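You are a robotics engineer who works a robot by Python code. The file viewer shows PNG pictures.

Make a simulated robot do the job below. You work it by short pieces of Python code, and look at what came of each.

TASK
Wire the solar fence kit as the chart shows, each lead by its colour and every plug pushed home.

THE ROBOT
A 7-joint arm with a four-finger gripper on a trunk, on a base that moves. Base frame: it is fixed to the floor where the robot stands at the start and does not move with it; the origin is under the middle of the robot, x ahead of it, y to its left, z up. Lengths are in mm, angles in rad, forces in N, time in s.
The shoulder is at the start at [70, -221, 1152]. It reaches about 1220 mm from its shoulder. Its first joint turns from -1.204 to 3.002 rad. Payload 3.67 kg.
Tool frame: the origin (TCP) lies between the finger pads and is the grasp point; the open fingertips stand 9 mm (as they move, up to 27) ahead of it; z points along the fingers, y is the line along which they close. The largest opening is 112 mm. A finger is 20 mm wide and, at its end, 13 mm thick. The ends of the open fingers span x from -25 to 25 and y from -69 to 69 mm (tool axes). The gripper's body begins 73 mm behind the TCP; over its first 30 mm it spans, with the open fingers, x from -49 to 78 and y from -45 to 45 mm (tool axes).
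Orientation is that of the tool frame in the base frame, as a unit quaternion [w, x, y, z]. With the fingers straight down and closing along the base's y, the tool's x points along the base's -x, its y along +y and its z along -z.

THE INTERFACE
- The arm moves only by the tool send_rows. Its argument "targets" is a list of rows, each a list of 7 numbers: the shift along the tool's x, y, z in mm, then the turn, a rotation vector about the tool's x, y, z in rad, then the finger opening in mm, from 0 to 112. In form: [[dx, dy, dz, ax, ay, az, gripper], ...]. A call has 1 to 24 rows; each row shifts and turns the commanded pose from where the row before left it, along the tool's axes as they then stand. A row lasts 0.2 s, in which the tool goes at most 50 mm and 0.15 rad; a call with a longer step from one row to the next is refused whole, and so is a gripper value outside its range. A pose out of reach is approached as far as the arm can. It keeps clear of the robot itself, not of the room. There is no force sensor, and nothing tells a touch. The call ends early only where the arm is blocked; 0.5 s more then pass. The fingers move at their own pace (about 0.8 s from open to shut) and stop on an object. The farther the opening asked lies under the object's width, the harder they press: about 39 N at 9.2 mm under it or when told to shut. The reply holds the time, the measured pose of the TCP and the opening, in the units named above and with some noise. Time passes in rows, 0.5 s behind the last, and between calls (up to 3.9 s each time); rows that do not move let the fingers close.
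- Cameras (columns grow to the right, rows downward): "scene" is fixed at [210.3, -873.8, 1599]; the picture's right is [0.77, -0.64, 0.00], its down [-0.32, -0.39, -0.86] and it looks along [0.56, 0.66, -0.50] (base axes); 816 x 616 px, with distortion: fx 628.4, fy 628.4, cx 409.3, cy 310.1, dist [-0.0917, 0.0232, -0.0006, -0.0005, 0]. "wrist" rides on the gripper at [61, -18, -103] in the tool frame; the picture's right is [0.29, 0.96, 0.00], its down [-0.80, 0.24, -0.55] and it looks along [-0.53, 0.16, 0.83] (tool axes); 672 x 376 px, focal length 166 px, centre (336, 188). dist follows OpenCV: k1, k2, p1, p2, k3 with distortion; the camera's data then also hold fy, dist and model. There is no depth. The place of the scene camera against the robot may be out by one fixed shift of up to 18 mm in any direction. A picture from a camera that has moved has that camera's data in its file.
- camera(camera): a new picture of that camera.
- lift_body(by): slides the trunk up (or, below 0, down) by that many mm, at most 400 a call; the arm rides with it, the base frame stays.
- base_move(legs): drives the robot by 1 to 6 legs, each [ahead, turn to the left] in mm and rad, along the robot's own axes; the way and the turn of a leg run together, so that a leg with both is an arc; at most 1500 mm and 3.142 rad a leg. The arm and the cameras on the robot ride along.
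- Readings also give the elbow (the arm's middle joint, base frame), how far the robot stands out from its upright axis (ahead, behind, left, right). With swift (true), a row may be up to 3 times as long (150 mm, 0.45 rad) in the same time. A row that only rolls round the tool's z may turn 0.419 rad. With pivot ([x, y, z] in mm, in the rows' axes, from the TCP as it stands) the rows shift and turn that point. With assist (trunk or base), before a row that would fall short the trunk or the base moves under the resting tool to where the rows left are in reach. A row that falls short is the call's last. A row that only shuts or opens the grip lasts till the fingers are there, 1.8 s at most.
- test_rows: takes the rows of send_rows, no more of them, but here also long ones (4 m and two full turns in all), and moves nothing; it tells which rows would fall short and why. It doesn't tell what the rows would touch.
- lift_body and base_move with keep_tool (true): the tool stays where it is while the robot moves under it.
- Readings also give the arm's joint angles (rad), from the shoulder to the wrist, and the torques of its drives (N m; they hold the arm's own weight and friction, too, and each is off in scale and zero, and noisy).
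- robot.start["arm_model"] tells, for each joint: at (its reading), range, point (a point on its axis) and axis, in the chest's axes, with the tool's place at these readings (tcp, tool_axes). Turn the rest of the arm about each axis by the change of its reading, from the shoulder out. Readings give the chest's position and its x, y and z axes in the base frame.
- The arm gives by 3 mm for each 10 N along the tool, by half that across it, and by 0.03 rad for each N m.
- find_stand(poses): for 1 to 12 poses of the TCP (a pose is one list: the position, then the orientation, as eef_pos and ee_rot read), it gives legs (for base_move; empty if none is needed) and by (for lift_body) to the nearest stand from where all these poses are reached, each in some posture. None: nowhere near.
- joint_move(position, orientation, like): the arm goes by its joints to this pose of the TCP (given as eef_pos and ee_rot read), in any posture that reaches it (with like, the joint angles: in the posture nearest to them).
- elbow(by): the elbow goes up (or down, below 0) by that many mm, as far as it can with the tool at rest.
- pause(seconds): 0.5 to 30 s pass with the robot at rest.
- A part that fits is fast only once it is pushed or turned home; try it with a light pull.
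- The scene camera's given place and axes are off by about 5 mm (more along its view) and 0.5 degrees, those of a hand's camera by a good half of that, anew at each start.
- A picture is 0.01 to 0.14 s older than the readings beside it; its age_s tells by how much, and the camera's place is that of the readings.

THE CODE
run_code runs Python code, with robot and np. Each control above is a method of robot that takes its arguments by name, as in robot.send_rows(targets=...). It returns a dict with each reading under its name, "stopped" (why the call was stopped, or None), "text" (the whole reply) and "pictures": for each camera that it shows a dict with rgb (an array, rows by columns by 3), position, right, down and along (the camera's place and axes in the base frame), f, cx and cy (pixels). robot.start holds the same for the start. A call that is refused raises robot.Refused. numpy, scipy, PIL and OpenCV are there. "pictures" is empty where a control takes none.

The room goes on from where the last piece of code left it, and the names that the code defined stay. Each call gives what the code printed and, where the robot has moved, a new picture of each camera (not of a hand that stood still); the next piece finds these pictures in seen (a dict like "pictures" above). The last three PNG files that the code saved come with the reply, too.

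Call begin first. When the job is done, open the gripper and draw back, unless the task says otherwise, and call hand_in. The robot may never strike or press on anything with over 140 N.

Request:
begin()

```text
The code runs in /workdir/runs/start0.
clock: 0.0
eef_pos: [463.6, 271.4, 1340.3]
ee_rot: [0.0, -0.001, 1.0, -0.001]
width: 112.0
joint angles: [2.936, -0.143, 0.946, 1.593, -0.087, -1.312, 0.972]
joint torques: [17.56, 29.47, 1.49, -16.46, 0.05, 0.01, 0.06]
elbow: [196.0, -119.4, 1646.7]
trunk travel left (down, up): [-600.0, 240.0]
robot x, y, heading: [0.3, 2.1, -0.005]
stands out: [526.0, 280.0, 349.0, 300.0]
chest position: [-0.5, 1.0, 1151.3]
chest axes: [[1.0, 0.0, -0.0001], [0.0, 1.0, 0.0001], [0.0001, -0.0001, 1.0]]
at 0 s; pictures: scene, wrist
```

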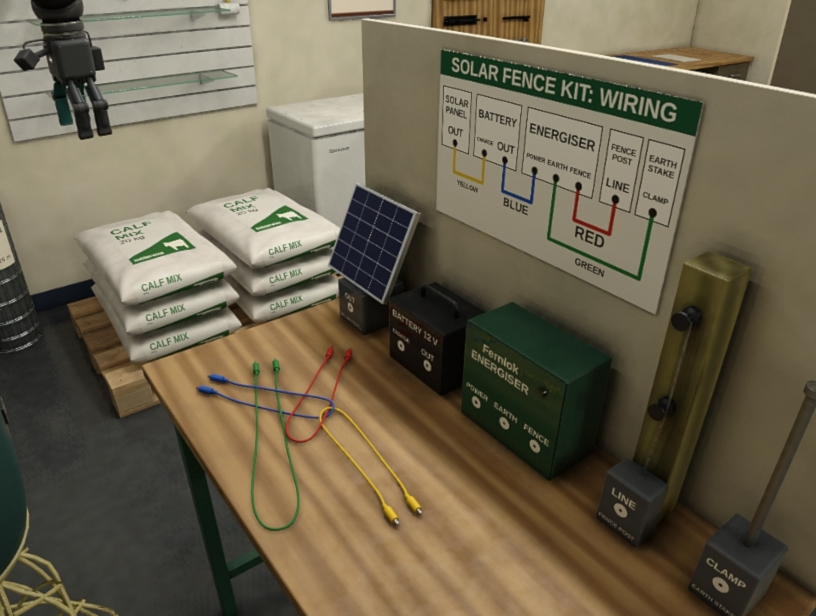

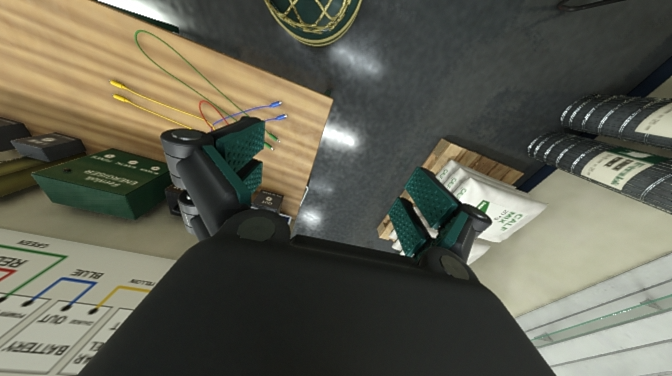

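```python
import numpy as np, cv2
from PIL import Image
s=robot.start
for k,v in s.items():
    if k!='pictures': print(k, v)
for c,p in s['pictures'].items():
    print(c,{k:v for k,v in p.items() if k!='rgb'})
im=s['pictures']['scene']['rgb']
def crop(im,x0,y0,x1,y1,z,name):
    c=cv2.resize(np.ascontiguousarray(im[y0:y1,x0:x1]),None,fx=z,fy=z,interpolation=cv2.INTER_CUBIC)
    Image.fromarray(c).save(name)
crop(im,170,320,450,550,4,'a.png')
crop(im,320,170,816,616,2.4,'b.png')
crop(im,420,40,720,320,3.5,'c.png')
```

```text
stopped None
text clock: 0.0
eef_pos: [463.6, 271.4, 1340.3]
ee_rot: [0.0, -0.001, 1.0, -0.001]
width: 112.0
joint angles: [2.936, -0.143, 0.946, 1.593, -0.087, -1.312, 0.972]
joint torques: [17.56, 29.47, 1.49, -16.46, 0.05, 0.01, 0.06]
elbow: [196.0, -119.4, 1646.7]
trunk travel left (down, up): [-600.0, 240.0]
robot x, y, heading: [0.3, 2.1, -0.005]
stands out: [526.0, 280.0, 349.0, 300.0]
chest position: [-0.5, 1.0, 1151.3]
chest axes: [[1.0, 0.0, -0.0001], [0.0, 1.0, 0.0001], [0.0001, -0.0001, 1.0]]
clock 0.0
eef_pos [463.6, 271.4, 1340.3]
ee_rot [0.0, -0.001, 1.0, -0.001]
width 112.0
joint angles [2.936, -0.143, 0.946, 1.593, -0.087, -1.312, 0.972]
joint torques [17.56, 29.47, 1.49, -16.46, 0.05, 0.01, 0.06]
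elbow [196.0, -119.4, 1646.7]
trunk travel left (down, up) [-600.0, 240.0]
robot x, y, heading [0.3, 2.1, -0.005]
stands out [526.0, 280.0, 349.0, 300.0]
chest position [-0.5, 1.0, 1151.3]
chest axes [[1.0, 0.0, -0.0001], [0.0, 1.0, 0.0001], [0.0001, -0.0001, 1.0]]
arm_model {'at': [2.93529, -0.14277, 0.94562, 1.59418, -0.08762, -1.31249, 0.97267], 'range': [[-1.15192, 2.96706], [-0.40143, 2.56563], [-2.56563, 2.56563], [0.03491, 2.51327], [-2.86234, 2.86234], [-2.00713, 2.00713], [-3.00197, 3.00197]], 'point': [[69.9, -136.1, 0.1], [69.9, -221.4, 0.1], [101.5, -199.2, 151.2], [195.4, -118.1, 495.4], [286.9, 10.5, 491.4], [464.6, 271.3, 408.0], [464.6, 271.3, 353.0]], 'axis': [[0.0, -1.0, 0.0001], [0.9788, 0.0, -0.2048], [0.2027, 0.1423, 0.9688], [-0.8107, 0.5793, 0.0845], [0.5444, 0.799, -0.2554], [0.8264, -0.563, 0.0001], [0.0002, 0.0, -1.0]], 'slides': [False, False, False, False, False, False, False], 'tcp': [464.6, 271.3, 186.5], 'tool_axes': [[-1.0, 0.0, -0.0002], [0.0, 1.0, 0.0], [0.0002, 0.0, -1.0]]}
scene {'position': array([ 210.3, -873.8, 1599. ]), 'right': array([ 0.7652, -0.6437,  0.    ]), 'down': array([-0.3248, -0.3861, -0.8634]), 'along': array([ 0.5558,  0.6607, -0.5046]), 'f': 628.4, 'cx': 409.3, 'cy': 310.1, 'fy': 628.4, 'dist': array([-0.0917,  0.0232, -0.0006, -0.0005,  0.    ]), 'model': 'radial', 'age_s': 0.083}
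wrist {'position': array([ 403.8,  253.5, 1440.7]), 'right': array([-2.874e-01,  9.578e-01,  9.000e-04]), 'down': array([0.7983, 0.239 , 0.5528]), 'along': array([ 0.5293,  0.1597, -0.8333]), 'f': 165.6, 'cx': 336.0, 'cy': 188.0, 'age_s': 0.044}
at 0 s; pictures: a.png, b.png, c.png
```

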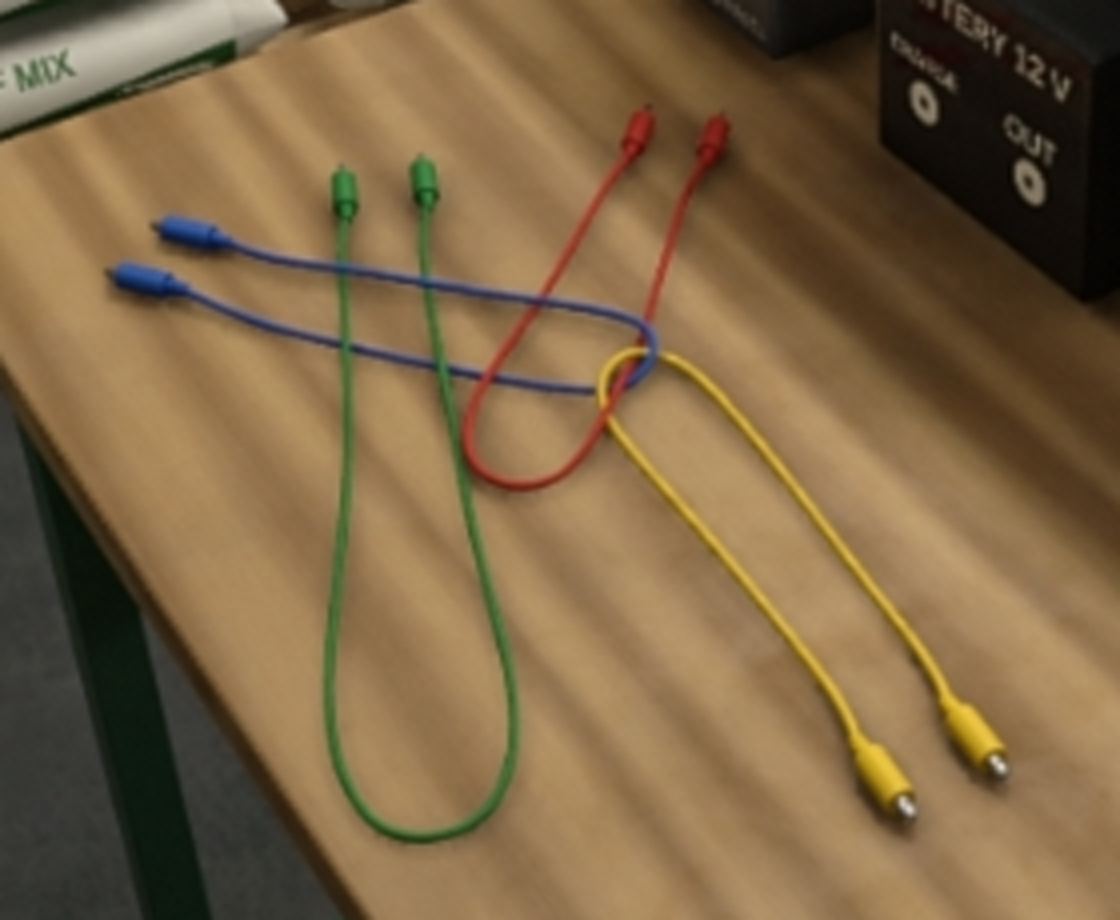

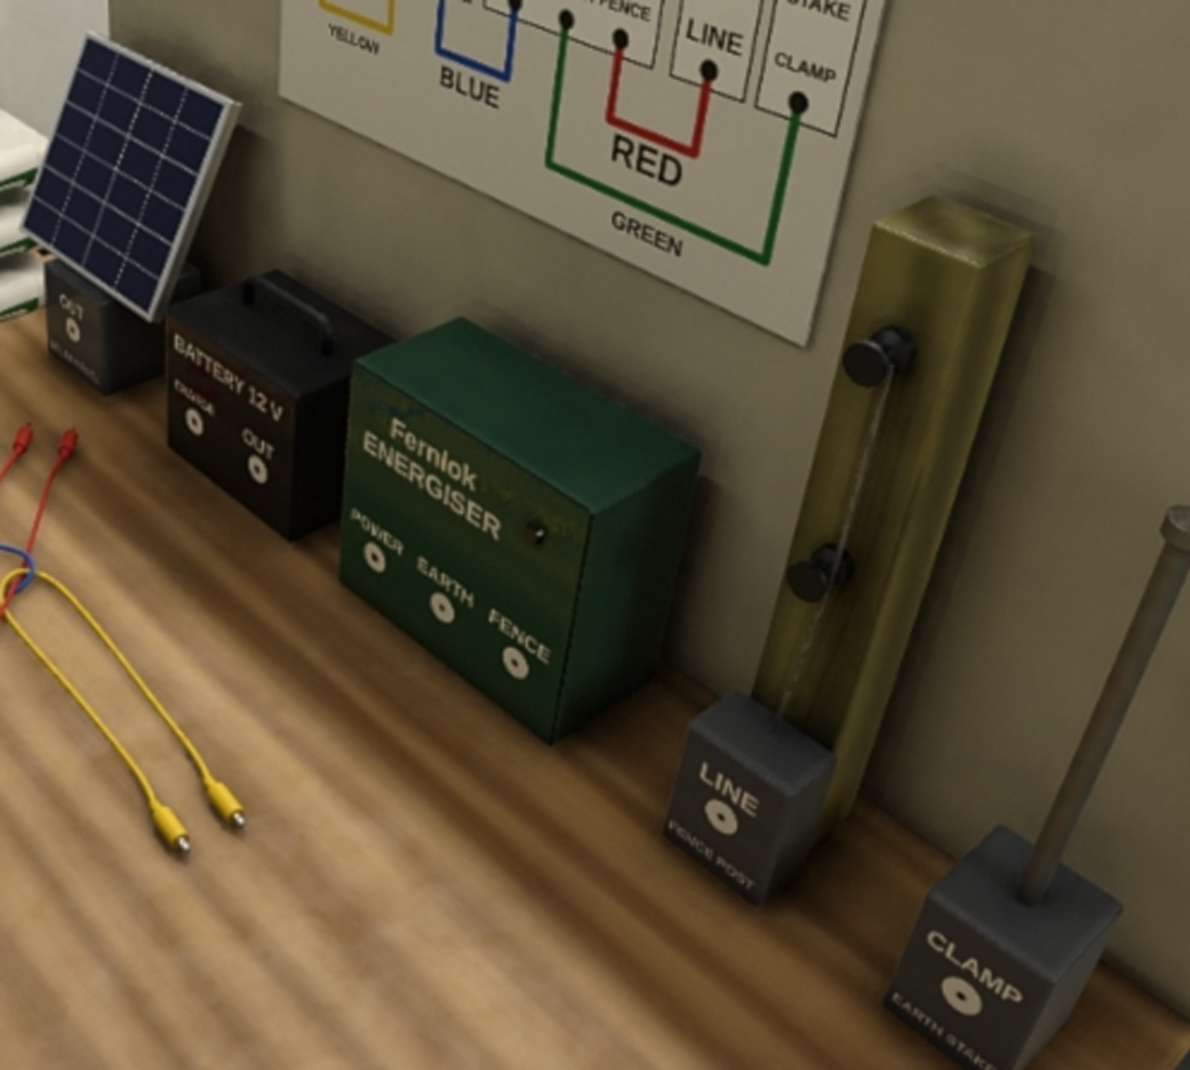

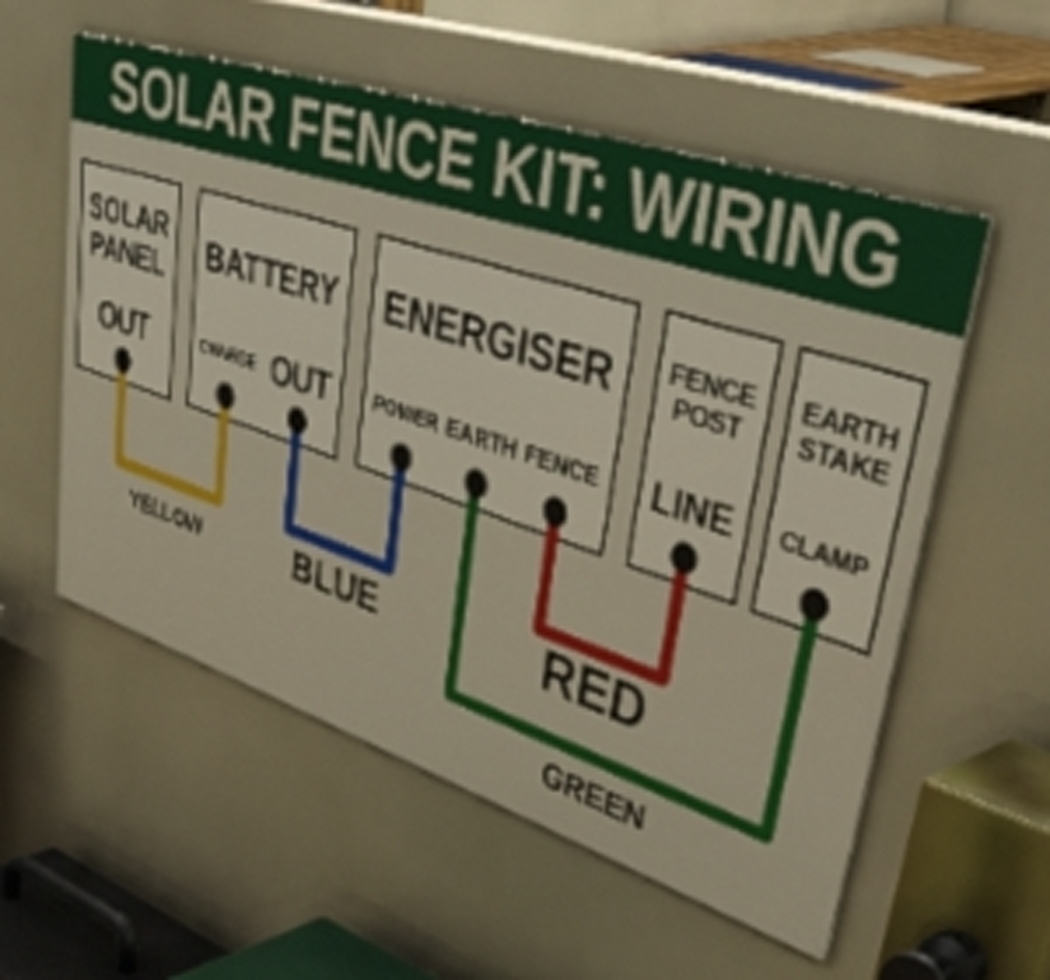

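```python
from scipy.spatial.transform import Rotation as Rot
np.set_printoptions(precision=2,suppress=True,linewidth=150)
def ray(p,u,v):
    if 'dist' in p and p['dist'] is not None:
        K=np.array([[p['f'],0,p['cx']],[0,p.get('fy',p['f']),p['cy']],[0,0,1]])
        x,y=cv2.undistortPointsIter(np.array([[[u,v]]],float),K,np.array(p['dist'],float),None,None,(cv2.TERM_CRITERIA_COUNT|cv2.TERM_CRITERIA_EPS,50,1e-9))[0,0]
    else:
        x,y=(u-p['cx'])/p['f'],(v-p['cy'])/p['f']
    d=x*np.array(p['right'])+y*np.array(p['down'])+np.array(p['along'])
    return np.array(p['position'],float),d/np.linalg.norm(d)
def proj(p,X):
    X=np.atleast_2d(np.array(X,float))-p['position']
    c=np.stack([X@p['right'],X@p['down'],X@p['along']],1)
    x,y=c[:,0]/c[:,2],c[:,1]/c[:,2]
    if 'dist' in p and p['dist'] is not None:
        k1,k2,p1,p2,k3=p['dist']; r2=x*x+y*y; g=1+k1*r2+k2*r2**2+k3*r2**3
        x,y=x*g+2*p1*x*y+p2*(r2+2*x*x), y*g+p1*(r2+2*y*y)+2*p2*x*y
    return np.squeeze(np.stack([p['f']*x+p['cx'],p.get('fy',p['f'])*y+p['cy']],1))
def tri(obs):
    A=np.zeros((3,3));b=np.zeros(3);rs=[]
    for p,u,v in obs:
        o,d=ray(p,u,v);M=np.eye(3)-np.outer(d,d);A+=M;b+=M@o;rs.append((o,M))
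    X=np.linalg.solve(A,b)
    return X,np.array([np.linalg.norm(M@(X-o)) for o,M in rs])
def onplane(p,u,v,val,ax=2):
    o,d=ray(p,u,v);return o+d*(val-o[ax])/d[ax]
S0=s['pictures']['scene'];W0=s['pictures']['wrist']
crop(W0['rgb'],0,0,340,230,4,'a.png')
```

```text
at 0 s; pictures: a.png
```

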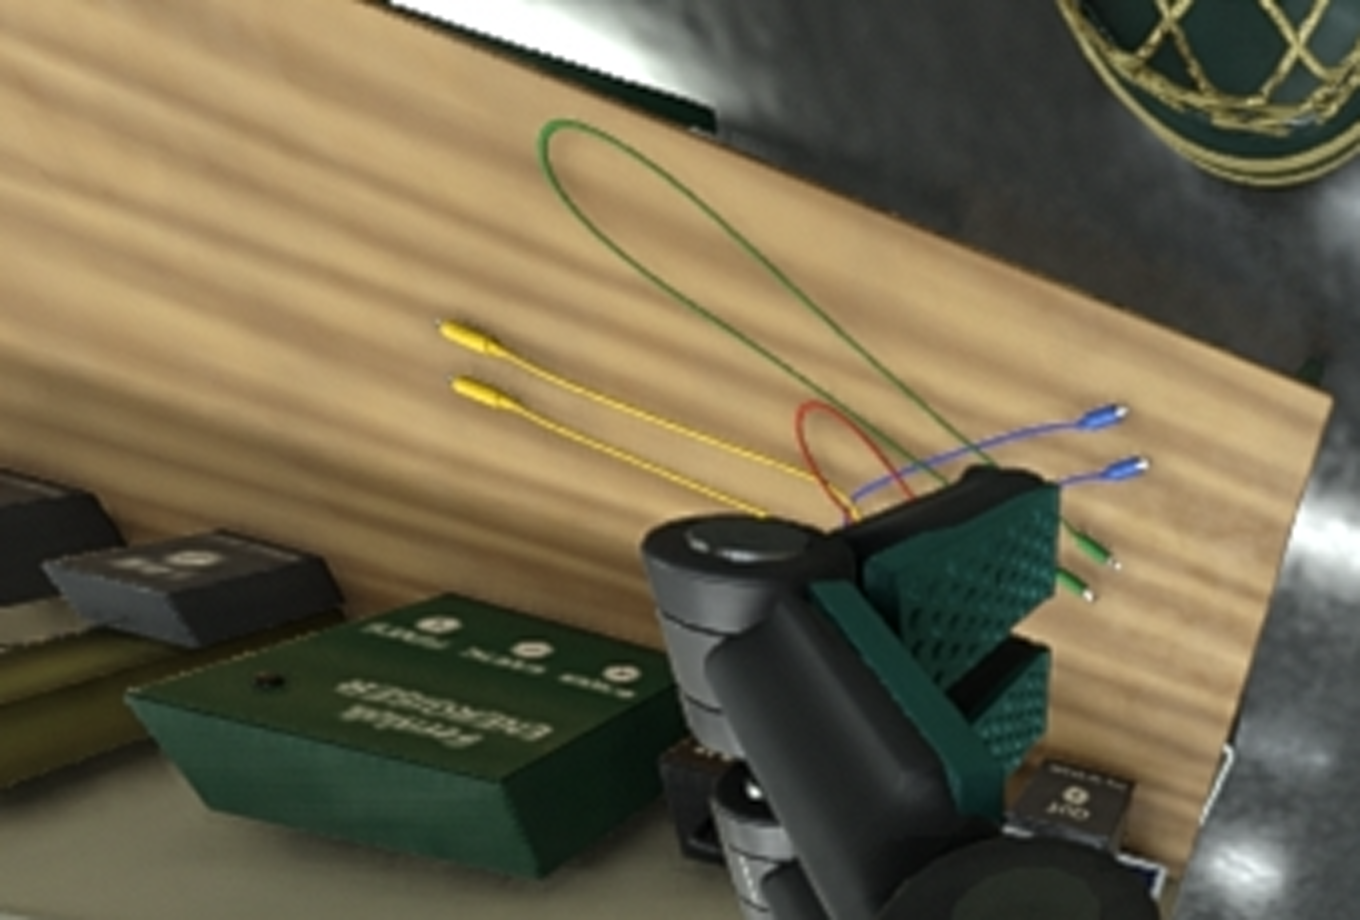

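```python
def a4(x,y): return (170+(x+.5)/4-.5,320+(y+.5)/4-.5)
def b4(x,y): return (320+(x+.5)/2.4-.5,170+(y+.5)/2.4-.5)
def w4(x,y): return ((x+.5)/4-.5,(y+.5)/4-.5)
pairs={'yel1':(a4(885,778),w4(465,338)),'yel2':(a4(975,738),w4(478,392)),'blue1':(a4(140,280),w4(1102,417)),'blue2':(a4(187,232),w4(1124,469)),
'gr1':(a4(344,190),w4(1092,548)),'gr2':(a4(424,180),w4(1070,583)),
'corner':((143,365),w4(1333,400)),'solar':(b4(72,329),w4(1075,795)),'power':(b4(375,556),w4(622,673)),'earth':(b4(442,607),w4(532,650)),'fence':(b4(515,662),w4(437,624)),'line':(b4(721,816),w4(193,557))}
for k,(a,b) in pairs.items():
    print(k,*tri([(S0,*a),(W0,*b)]))
```

```text
yel1 [ 604.71 -360.51  867.41] [1.57 1.57]
yel2 [ 643.3  -366.67  866.56] [1.84 1.84]
blue1 [519.48  94.49 875.53] [0.66 0.66]
blue2 [552.72 114.75 876.16] [0.01 0.01]
gr1 [625.92  95.38 876.83] [2.27 2.27]
gr2 [662.39  79.28 875.53] [1.69 1.69]
corner [458.41 260.7  869.08] [0.46 0.46]
solar [866.5  110.53 916.34] [4.15 4.15]
power [ 849.72 -289.65  909.06] [4.51 4.51]
earth [ 846.67 -358.88  908.34] [3.79 3.79]
fence [ 842.52 -428.51  907.99] [3.9 3.9]
line [ 833.95 -596.37  905.69] [4.44 4.44]
at 0 s; pictures: none, as the robot has not moved
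```

```python
last=dict(s); GRIP=112.0
def pose(r=None):
    r=r or last
    q=r['ee_rot']; return np.array(r['eef_pos'],float), Rot.from_quat([q[1],q[2],q[3],q[0]]).as_matrix()
def quat(R):
    q=Rot.from_matrix(R).as_quat(); return [float(q[3]),float(q[0]),float(q[1]),float(q[2])]
def mkrows(p0,R0,p1,R1,g,step=40,astep=0.12,n=None):
    rv=Rot.from_matrix(R0.T@R1).as_rotvec()
    if n is None: n=max(1,int(np.ceil(max(np.linalg.norm(p1-p0)/step,np.linalg.norm(rv)/astep))))
    rows=[];R=R0.copy();dR=Rot.from_rotvec(rv/n).as_matrix()
    for i in range(n):
        rows.append([*map(float,R.T@((p1-p0)/n)),*map(float,rv/n),float(g)]);R=R@dR
    return rows
def send(rows,**kw):
    global last
    for i in range(0,len(rows),24):
        last=robot.send_rows(targets=rows[i:i+24],**kw)
        if last['stopped']:
            print('STOPPED',last['stopped']); break
    return last
def st(r=None):
    r=r or last
    print('t',r['clock'],'pos',r['eef_pos'],'q',r['ee_rot'],'w',r['width'],'j',r['joint angles'],'elbow',r['elbow'])
def go(p1,R1=None,g=None,step=40,astep=0.12,**kw):
    global GRIP
    p0,R0=pose()
    if g is not None: GRIP=g
    if R1 is None: R1=R0
    return send(mkrows(p0,R0,np.array(p1,float),R1,GRIP,step,astep),**kw)
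def test(p1,R1=None):
    p0,R0=pose()
    if R1 is None: R1=R0
    rows=mkrows(p0,R0,np.array(p1,float),R1,GRIP,n=6)
    return robot.test_rows(targets=rows)['text']
Rdown=np.diag([-1.,1,-1])
def Rz(a): return Rot.from_euler('z',a,degrees=True).as_matrix()
def Ry(a): return Rot.from_euler('y',a,degrees=True).as_matrix()
def Rx(a): return Rot.from_euler('x',a,degrees=True).as_matrix()
print(test([640,-60,1050],Rdown))
print(test([640,-60,1050],Rz(90)@Rdown))
print(test([640,-60,1050],Rz(-90)@Rdown))
print(test([640,-60,1050],Rz(179)@Rdown))
print(test([640,-60,1050],Rz(-179)@Rdown))
```

```text
every row is in reach
every row is in reach
every row is in reach
every row is in reach
would fall short: row 6 (row 6: the arm would meet the robot's body; short by 31.0 mm and 0.192 rad; another posture of the arm reaches the last pose; with assist the robot looks for a place from which the rows are in reach)
at 0 s; pictures: scene, wrist
```

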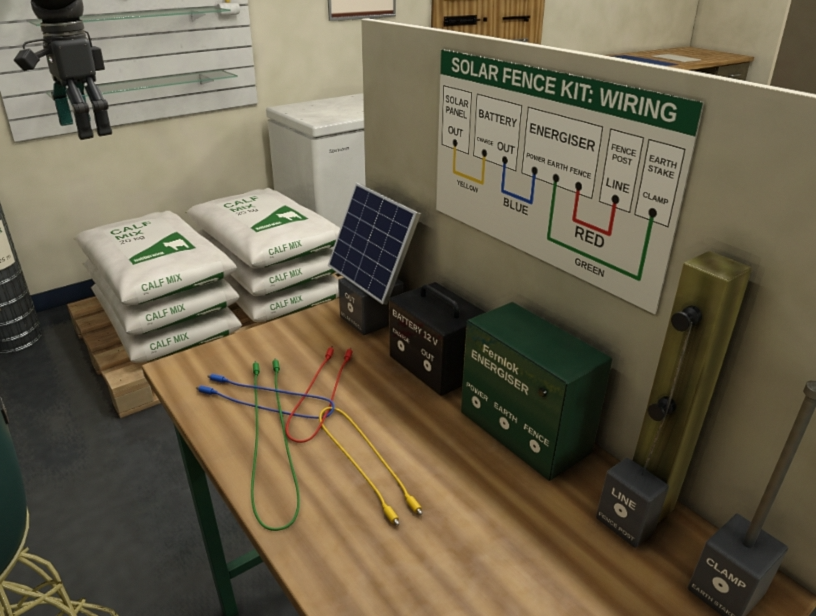

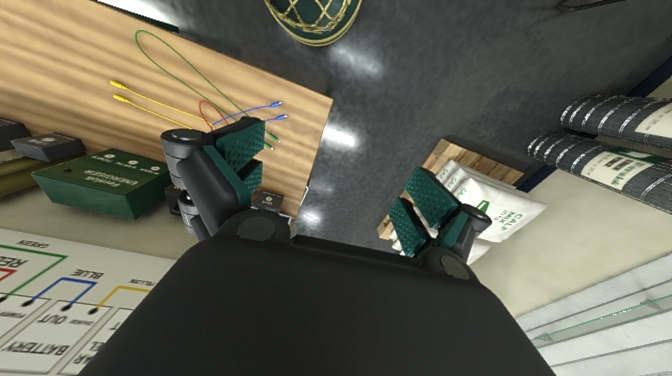

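```python
go([660,-70,1020],Rdown); st()
V=[]
def keep():
    p=last['pictures']['wrist']; V.append(p); return p
p=keep()
crop(p['rgb'],0,0,672,280,2,'a.png')
```

```text
t 3.1 pos [657.6, -71.2, 1015.4] q [-0.002, 0.0, 1.0, 0.001] w 112.0 j [2.491, 0.284, 0.564, 1.972, -0.745, -0.85, 0.881] elbow [397.0, -347.2, 1532.9]
Traceback (most recent call last):
  File "code5", line 6, in <module>
    p=keep()
  File "code5", line 5, in keep
    p=last['pictures']['wrist']; V.append(p); return p
      ~~~~~~~~~~~~~~~~^^^^^^^^^
KeyError: 'wrist'
at 3 s; pictures: scene, wrist
```

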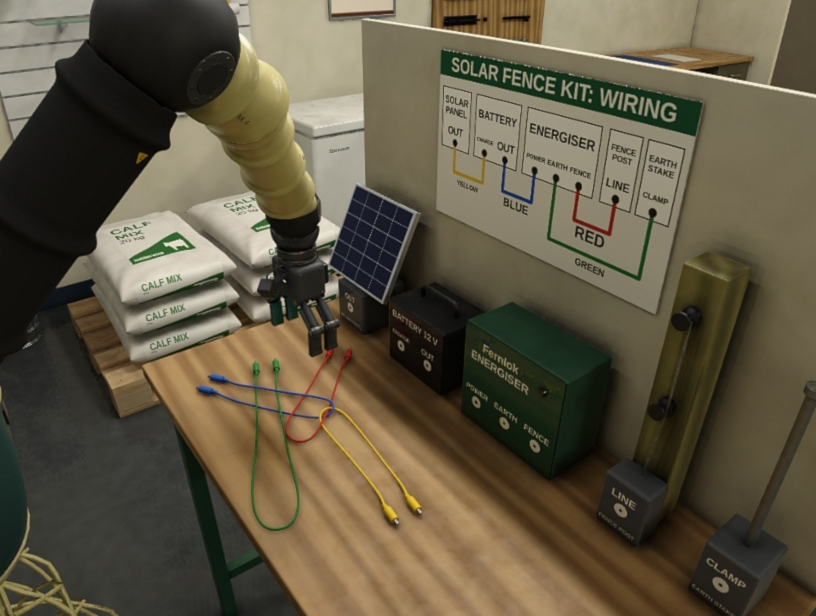

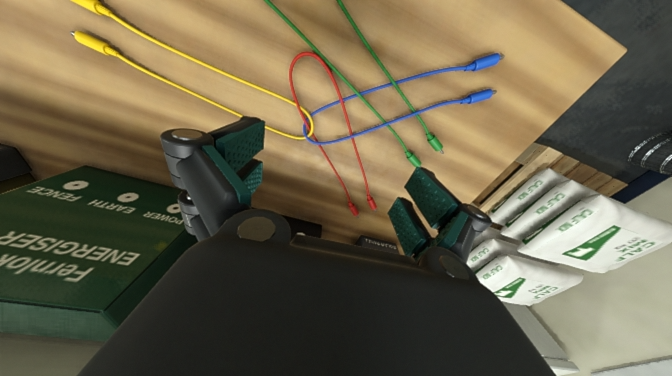

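```python
def snap(cam='wrist',n=1):
    global last
    r=robot.camera(camera=cam); p=dict(r['pictures'][cam])
    if n>1:
        acc=p['rgb'].astype(float)
        for i in range(n-1): acc+=robot.camera(camera=cam)['pictures'][cam]['rgb']
        p['rgb']=(acc/n).round().astype(np.uint8)
    if 'eef_pos' in r: last=r
    p['tcp'],p['R']=pose()
    V.append(p); return p
r=robot.camera(camera='wrist'); print(r['text']); print(r.keys())
p=snap(); 
crop(p['rgb'],260,30,460,180,6,'a.png')
```

```text
taken
dict_keys(['stopped', 'text', 'taken', 'pictures'])
at 3 s; pictures: a.png
```

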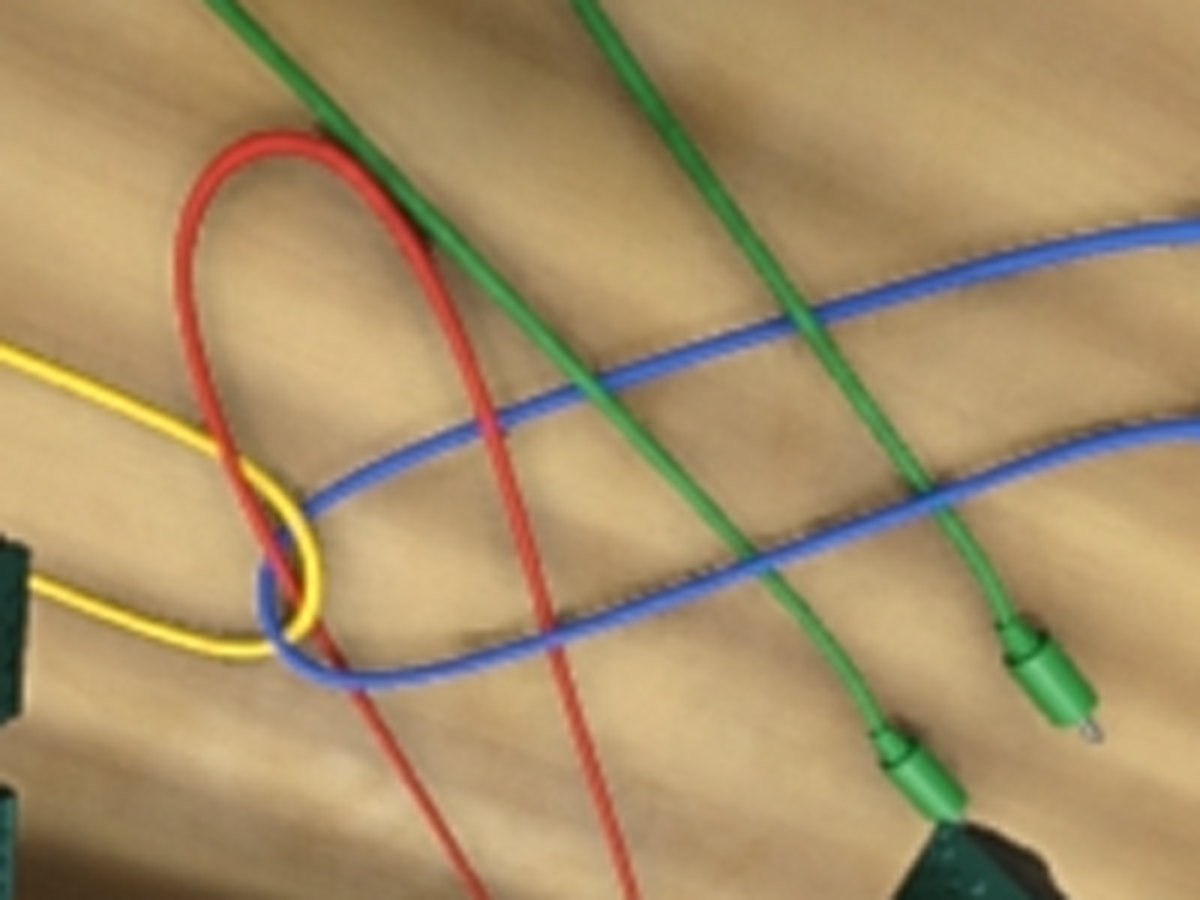

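```python
print(V[-1]['position'],V[-1]['right'],V[-1]['down'],V[-1]['along'],V[-1]['tcp'])
last=robot.pause(seconds=0.5); st()
go([690,-350,930],Rdown); st()
last=robot.pause(seconds=0.5); st()
p=snap(n=3); P1=p
print(p['position'])
crop(p['rgb'],168,0,504,188,4,'a.png')
```

```text
[ 599.5  -89.6 1118.5] [-0.29  0.96  0.  ] [0.8  0.24 0.55] [ 0.53  0.16 -0.83] [ 657.6  -71.2 1015.4]
t 3.6 pos [657.4, -70.8, 1015.7] q [0.0, 0.0, 1.0, 0.0] w 112.0 j [2.492, 0.281, 0.564, 1.972, -0.747, -0.848, 0.885] elbow [400.8, -346.4, 1535.0]
t 5.8 pos [694.6, -349.7, 930.7] q [0.0, 0.0, 1.0, 0.001] w 112.0 j [2.461, 0.63, 0.257, 1.911, -0.953, -0.829, 0.555] elbow [363.6, -521.9, 1463.6]
t 6.3 pos [694.6, -350.0, 930.4] q [0.0, 0.0, 1.0, 0.0] w 112.0 j [2.461, 0.628, 0.257, 1.913, -0.953, -0.829, 0.557] elbow [367.3, -521.1, 1459.4]
[ 634.3 -368.6 1031.7]
at 6 s; pictures: scene, wrist, a.png
```

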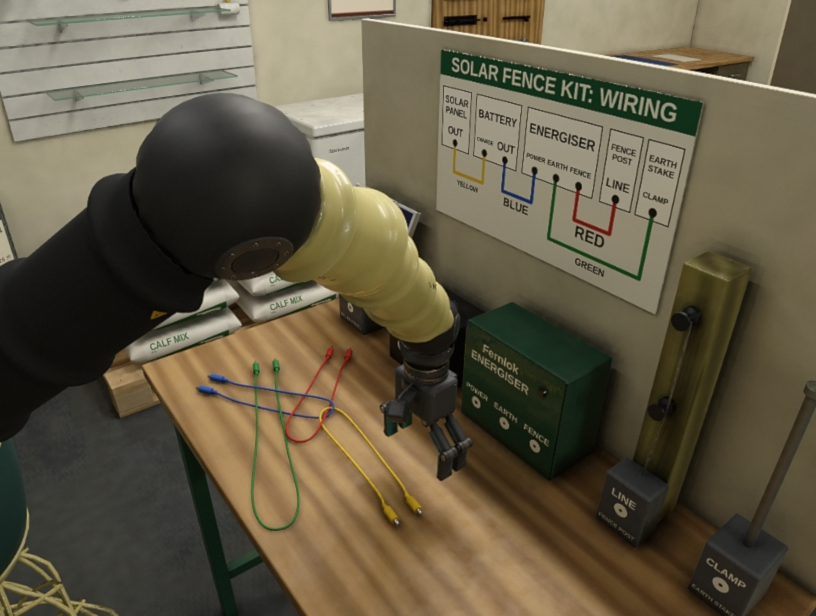

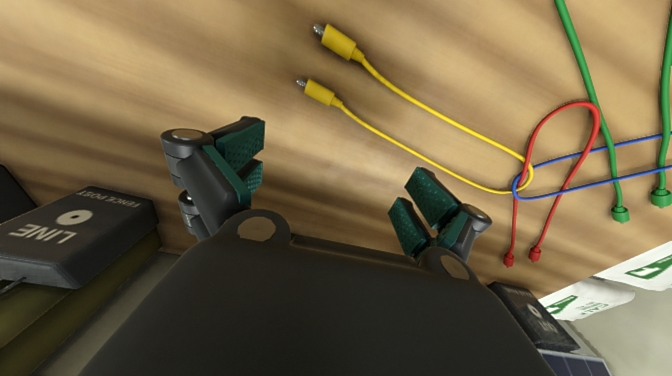

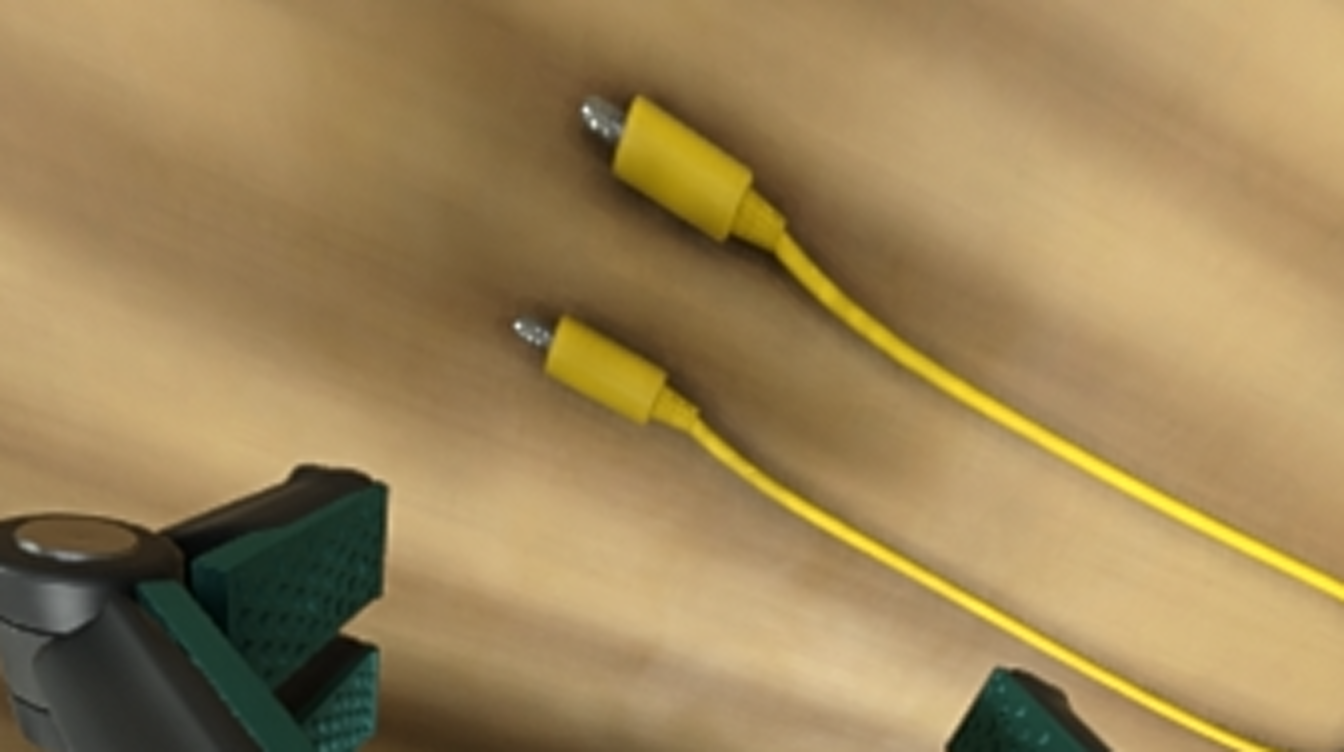

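```python
go([640,-420,915],Rdown); last=robot.pause(seconds=0.5); st()
P2=snap(n=3); print(P2['position']-P2['tcp'])
go([640,-310,915],Rdown); last=robot.pause(seconds=0.5); st()
P3=snap(n=3); print(P3['position']-P3['tcp'])
crop(P2['rgb'],300,60,550,230,5,'a.png')
crop(P3['rgb'],180,0,430,170,5,'b.png')
```

```text
t 8.0 pos [638.9, -418.1, 915.8] q [0.0, 0.0, 1.0, 0.0] w 112.0 j [2.562, 0.745, 0.12, 2.0, -1.049, -0.812, 0.524] elbow [309.9, -569.3, 1454.8]
[-59.3 -18.6 101.2]
t 9.6 pos [640.4, -310.1, 912.7] q [0.0, 0.001, 1.0, 0.0] w 112.0 j [2.489, 0.59, 0.237, 2.063, -1.021, -0.737, 0.705] elbow [364.1, -502.6, 1476.8]
[-60.5 -18.1 103.2]
at 10 s; pictures: scene, wrist, a.png, b.png
```

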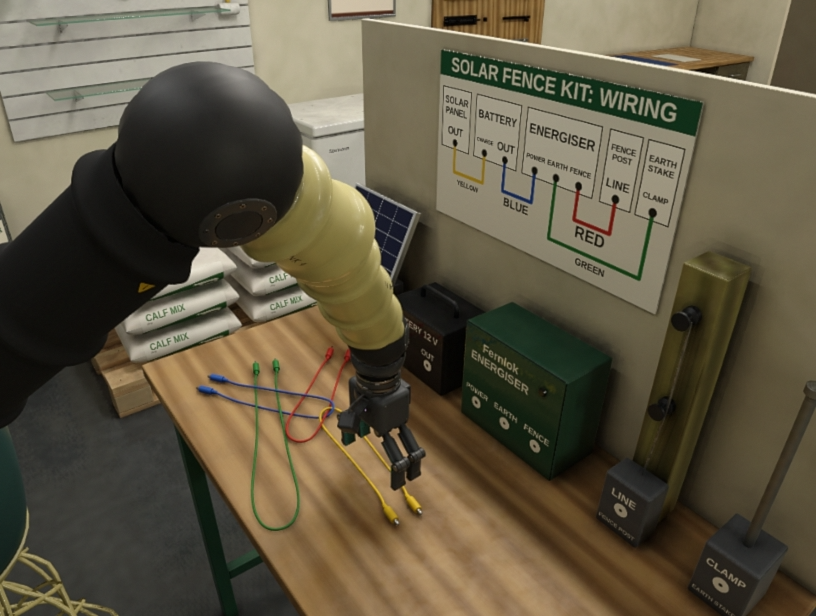

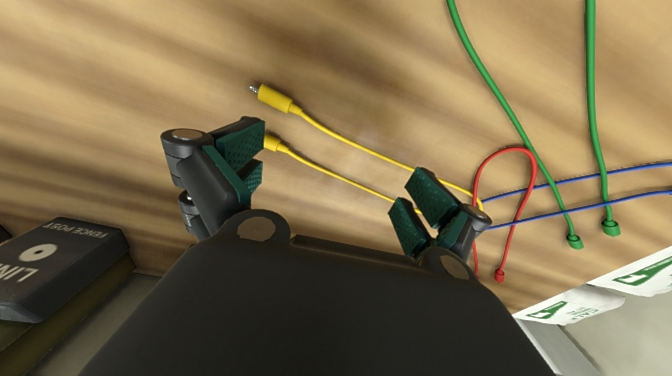

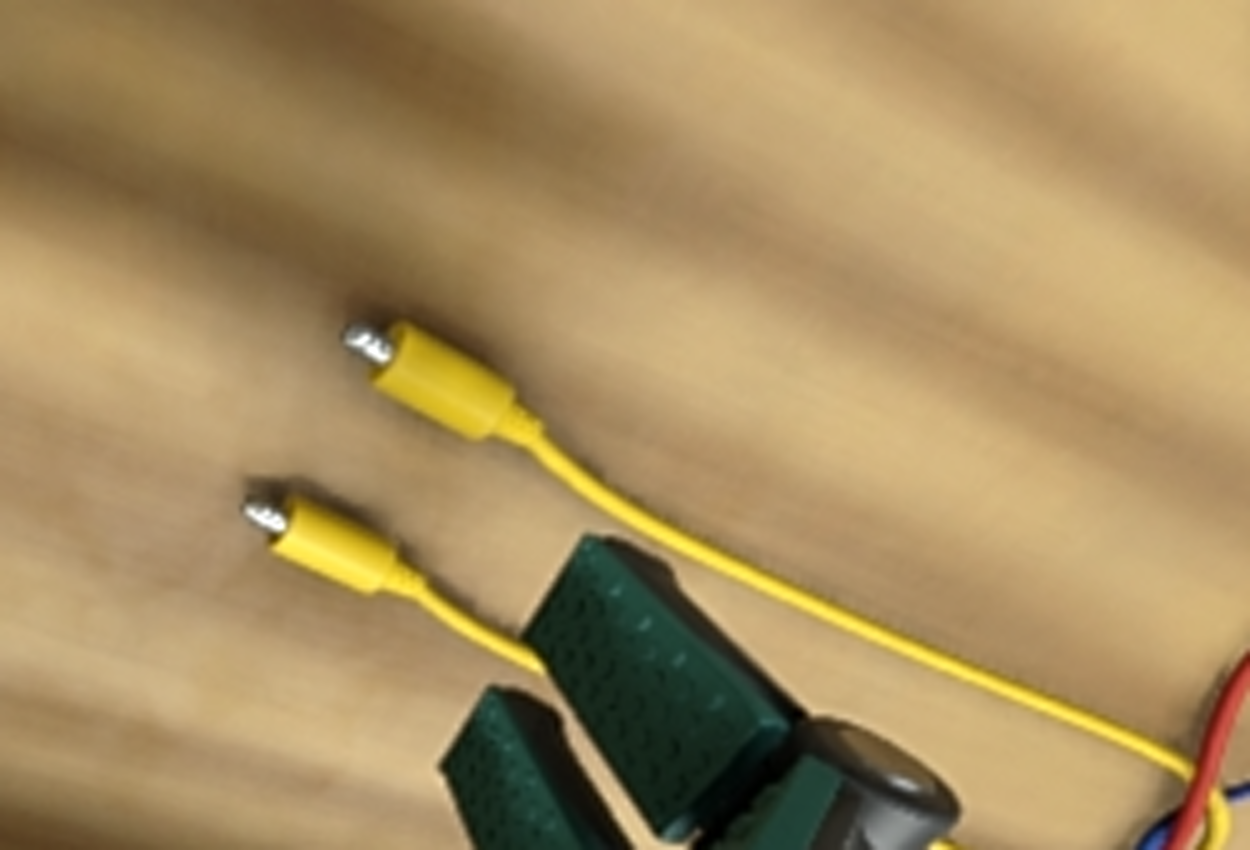

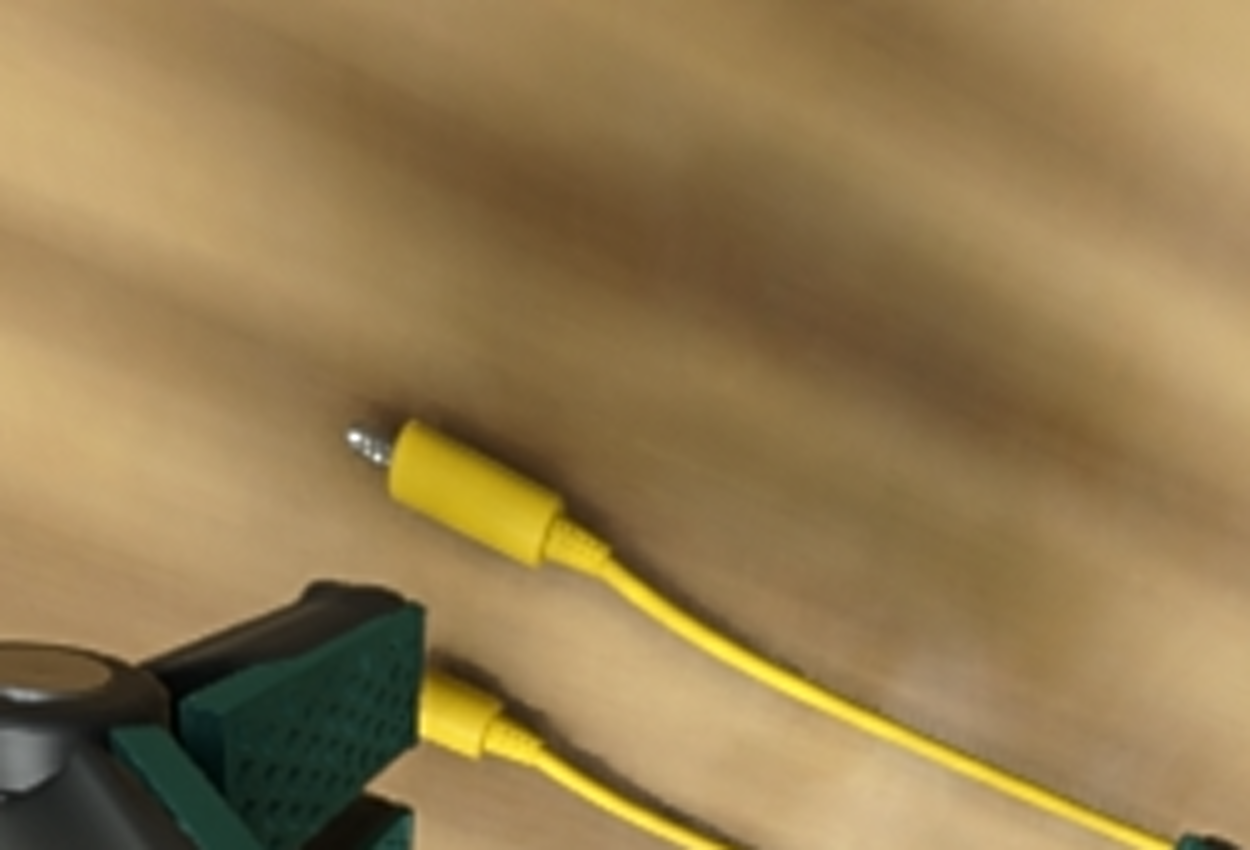

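```python
def cc(x0,y0,z): return lambda x,y:(x0+(x+.5)/z-.5,y0+(y+.5)/z-.5)
f1,f2,f3=cc(168,0,4),cc(300,60,5),cc(180,0,5)
pts={'tip':[(583,105),(346,333),(347,432)],'front':[(627,136),(390,352),(403,459)],'rear':[(738,205),(495,415),(550,533)],'boot':[(779,237),(537,438),(605,561)]}
X={}
for k,v in pts.items():
    X[k],e=tri([(P1,*f1(*v[0])),(P2,*f2(*v[1])),(P3,*f3(*v[2]))]); print(k,X[k],e)
for a,b in [('tip','front'),('front','rear'),('rear','boot')]: print(a,b,np.linalg.norm(X[a]-X[b]))
# diameter
def dia(P,f,a,b,X): 
    o,d1=ray(P,*f(*a));o,d2=ray(P,*f(*b));return np.arccos(d1@d2)*np.linalg.norm(X-o)
print(dia(P1,f1,(640,95),(613,177),X['front']),dia(P3,f3,(565,500),(537,567),X['rear']), dia(P1,f1,(603,95),(595,133),X['tip']))
def ortho(p,z,x0,x1,y0,y1,sc=2):
    # picture: up = +x, left = +y
    xs=np.arange(x1,x0,-1/sc);ys=np.arange(y1,y0,-1/sc)
    YY,XX=np.meshgrid(ys,xs);P=np.stack([XX.ravel(),YY.ravel(),np.full(XX.size,z)],1)
    uv=proj(p,P).reshape(*XX.shape,2).astype(np.float32)
    bad=((P-p['position'])@p['along']<5).reshape(XX.shape); uv[bad]=-10
    return cv2.remap(p['rgb'],uv[...,0],uv[...,1],cv2.INTER_CUBIC)
def grid(im,x0,x1,y0,y1,sc,d=50):
    im=im.copy()
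    for x in np.arange(np.ceil(x0/d)*d,x1,d):
        r=int((x1-x)*sc);cv2.line(im,(0,r),(12,r),(255,255,255),1);cv2.putText(im,str(int(x)),(14,r+4),0,.4,(255,255,255),1)
        for y in np.arange(np.ceil(y0/d)*d,y1,d): cv2.drawMarker(im,(int((y1-y)*sc),r),(255,255,255),cv2.MARKER_CROSS,5,1)
    for y in np.arange(np.ceil(y0/d)*d,y1,d):
        c=int((y1-y)*sc);cv2.putText(im,str(int(y)),(c-14,12),0,.4,(255,255,255),1)
    return im
def topmap(p,name,z=870,box=(420,900,-800,280),sc=1.3,d=50):
    Image.fromarray(grid(ortho(p,z,*box,sc),*box,sc,d)).save(name)
topmap(S0,'a.png')
```

```text
tip [ 606.9  -395.43  853.73] [0.53 0.64 0.73]
front [ 608.25 -386.11  853.54] [0.77 0.13 0.87]
rear [ 612.53 -361.01  854.37] [0.23 0.89 0.88]
boot [ 614.51 -350.8   854.31] [0.44 0.73 1.15]
tip front 9.417383016540686
front rear 25.475919564371114
rear boot 10.405011473216119
13.373513949635925 12.21704974985085 5.74531215121523
at 10 s; pictures: a.png
```

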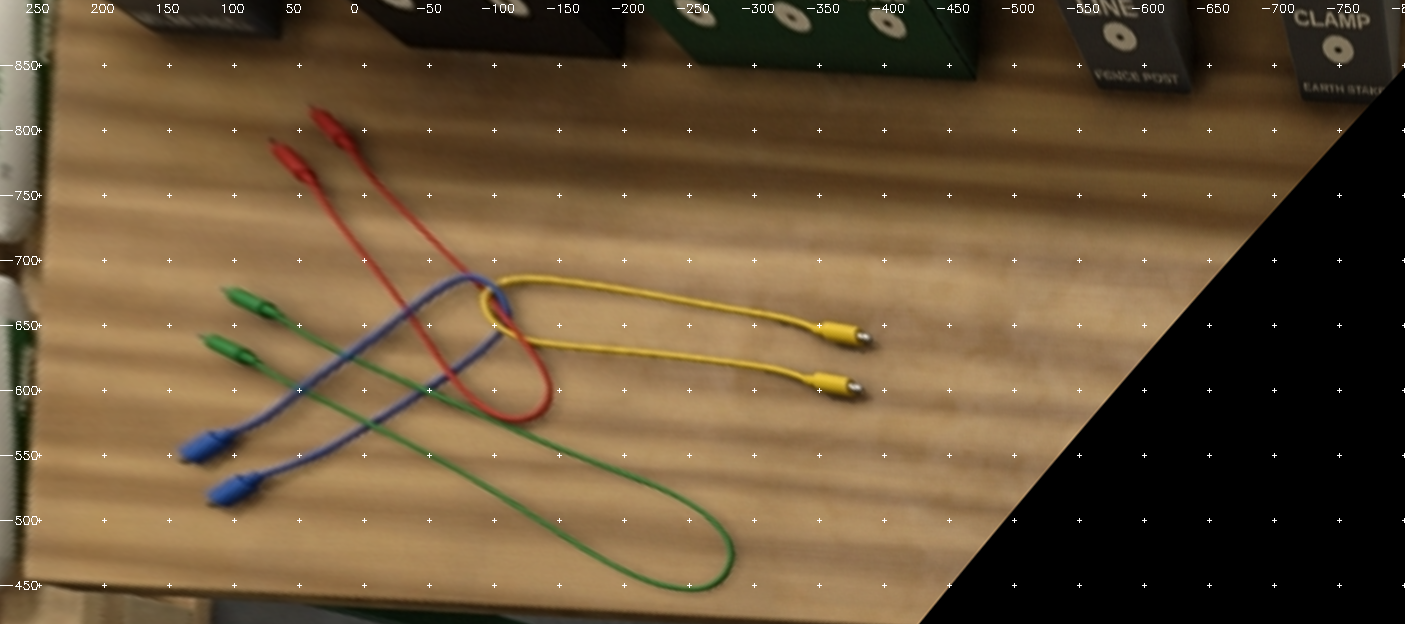

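```python
go([600,-420,1150],Rdown,g=13)
T=np.array([600,-560,1250.])
v=T-S0['position'];v/=np.linalg.norm(v)
z=np.cross([0,0,-1.],v);z/=np.linalg.norm(z); 
if z[0]<0:z=-z
for sg in (1,-1):
    y=sg*v;x=np.cross(y,z);R=np.stack([x,y,z],1);print(R);print(test(T,R))
st()
```

```text
[[-0.45  0.64  0.63]
 [-0.36  0.51 -0.78]
 [-0.82 -0.57  0.  ]]
would fall short: row 6 (row 6: joint 1, 5 at its end (1 is at the shoulder); short by 4.0 mm and 0.035 rad; another posture of the arm reaches the last pose; with assist the robot looks for a place from which the rows are in reach)
[[ 0.45 -0.64  0.63]
 [ 0.36 -0.51 -0.78]
 [ 0.82  0.57  0.  ]]
every row is in reach
t 11.5 pos [602.5, -422.4, 1149.9] q [0.001, 0.001, 1.0, 0.0] w 13.1 j [2.96, 0.812, 0.182, 1.986, -0.888, -1.246, 0.443] elbow [170.5, -591.6, 1500.2]
at 12 s; pictures: scene, wrist
```

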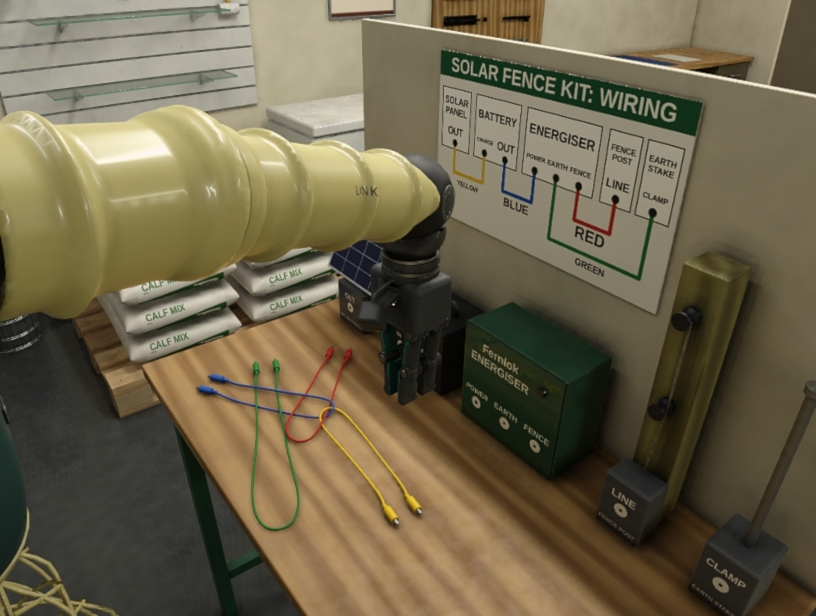

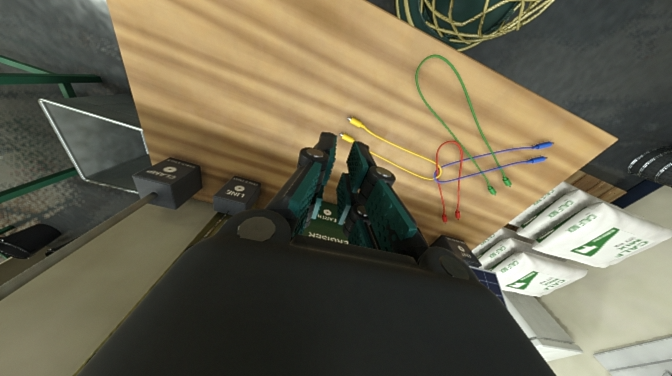

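```python
T=np.array([680,-480,1200.])
v=T-S0['position'];v/=np.linalg.norm(v)
z=np.cross([0,0,-1.],v);z/=np.linalg.norm(z); 
if z[0]<0:z=-z
y=-v;x=np.cross(y,z);R=np.stack([x,y,z],1);print(test(T,R))
go(T,R);last=robot.pause(seconds=0.5);st()
G1=snap('scene',3)
u=proj(G1,G1['tcp']);print(u)
crop(G1['rgb'],int(u[0])-220,int(u[1])-110,int(u[0])+60,int(u[1])+90,5,'a.png')
```

```text
every row is in reach
t 18.0 pos [676.7, -477.9, 1200.8] q [0.467, 0.699, -0.106, 0.531] w 13.1 j [2.777, 0.257, -0.072, 2.304, -2.431, -1.367, -1.023] elbow [285.4, -357.2, 1608.7]
[497.94 344.37]
at 18 s; pictures: scene, wrist, a.png
```

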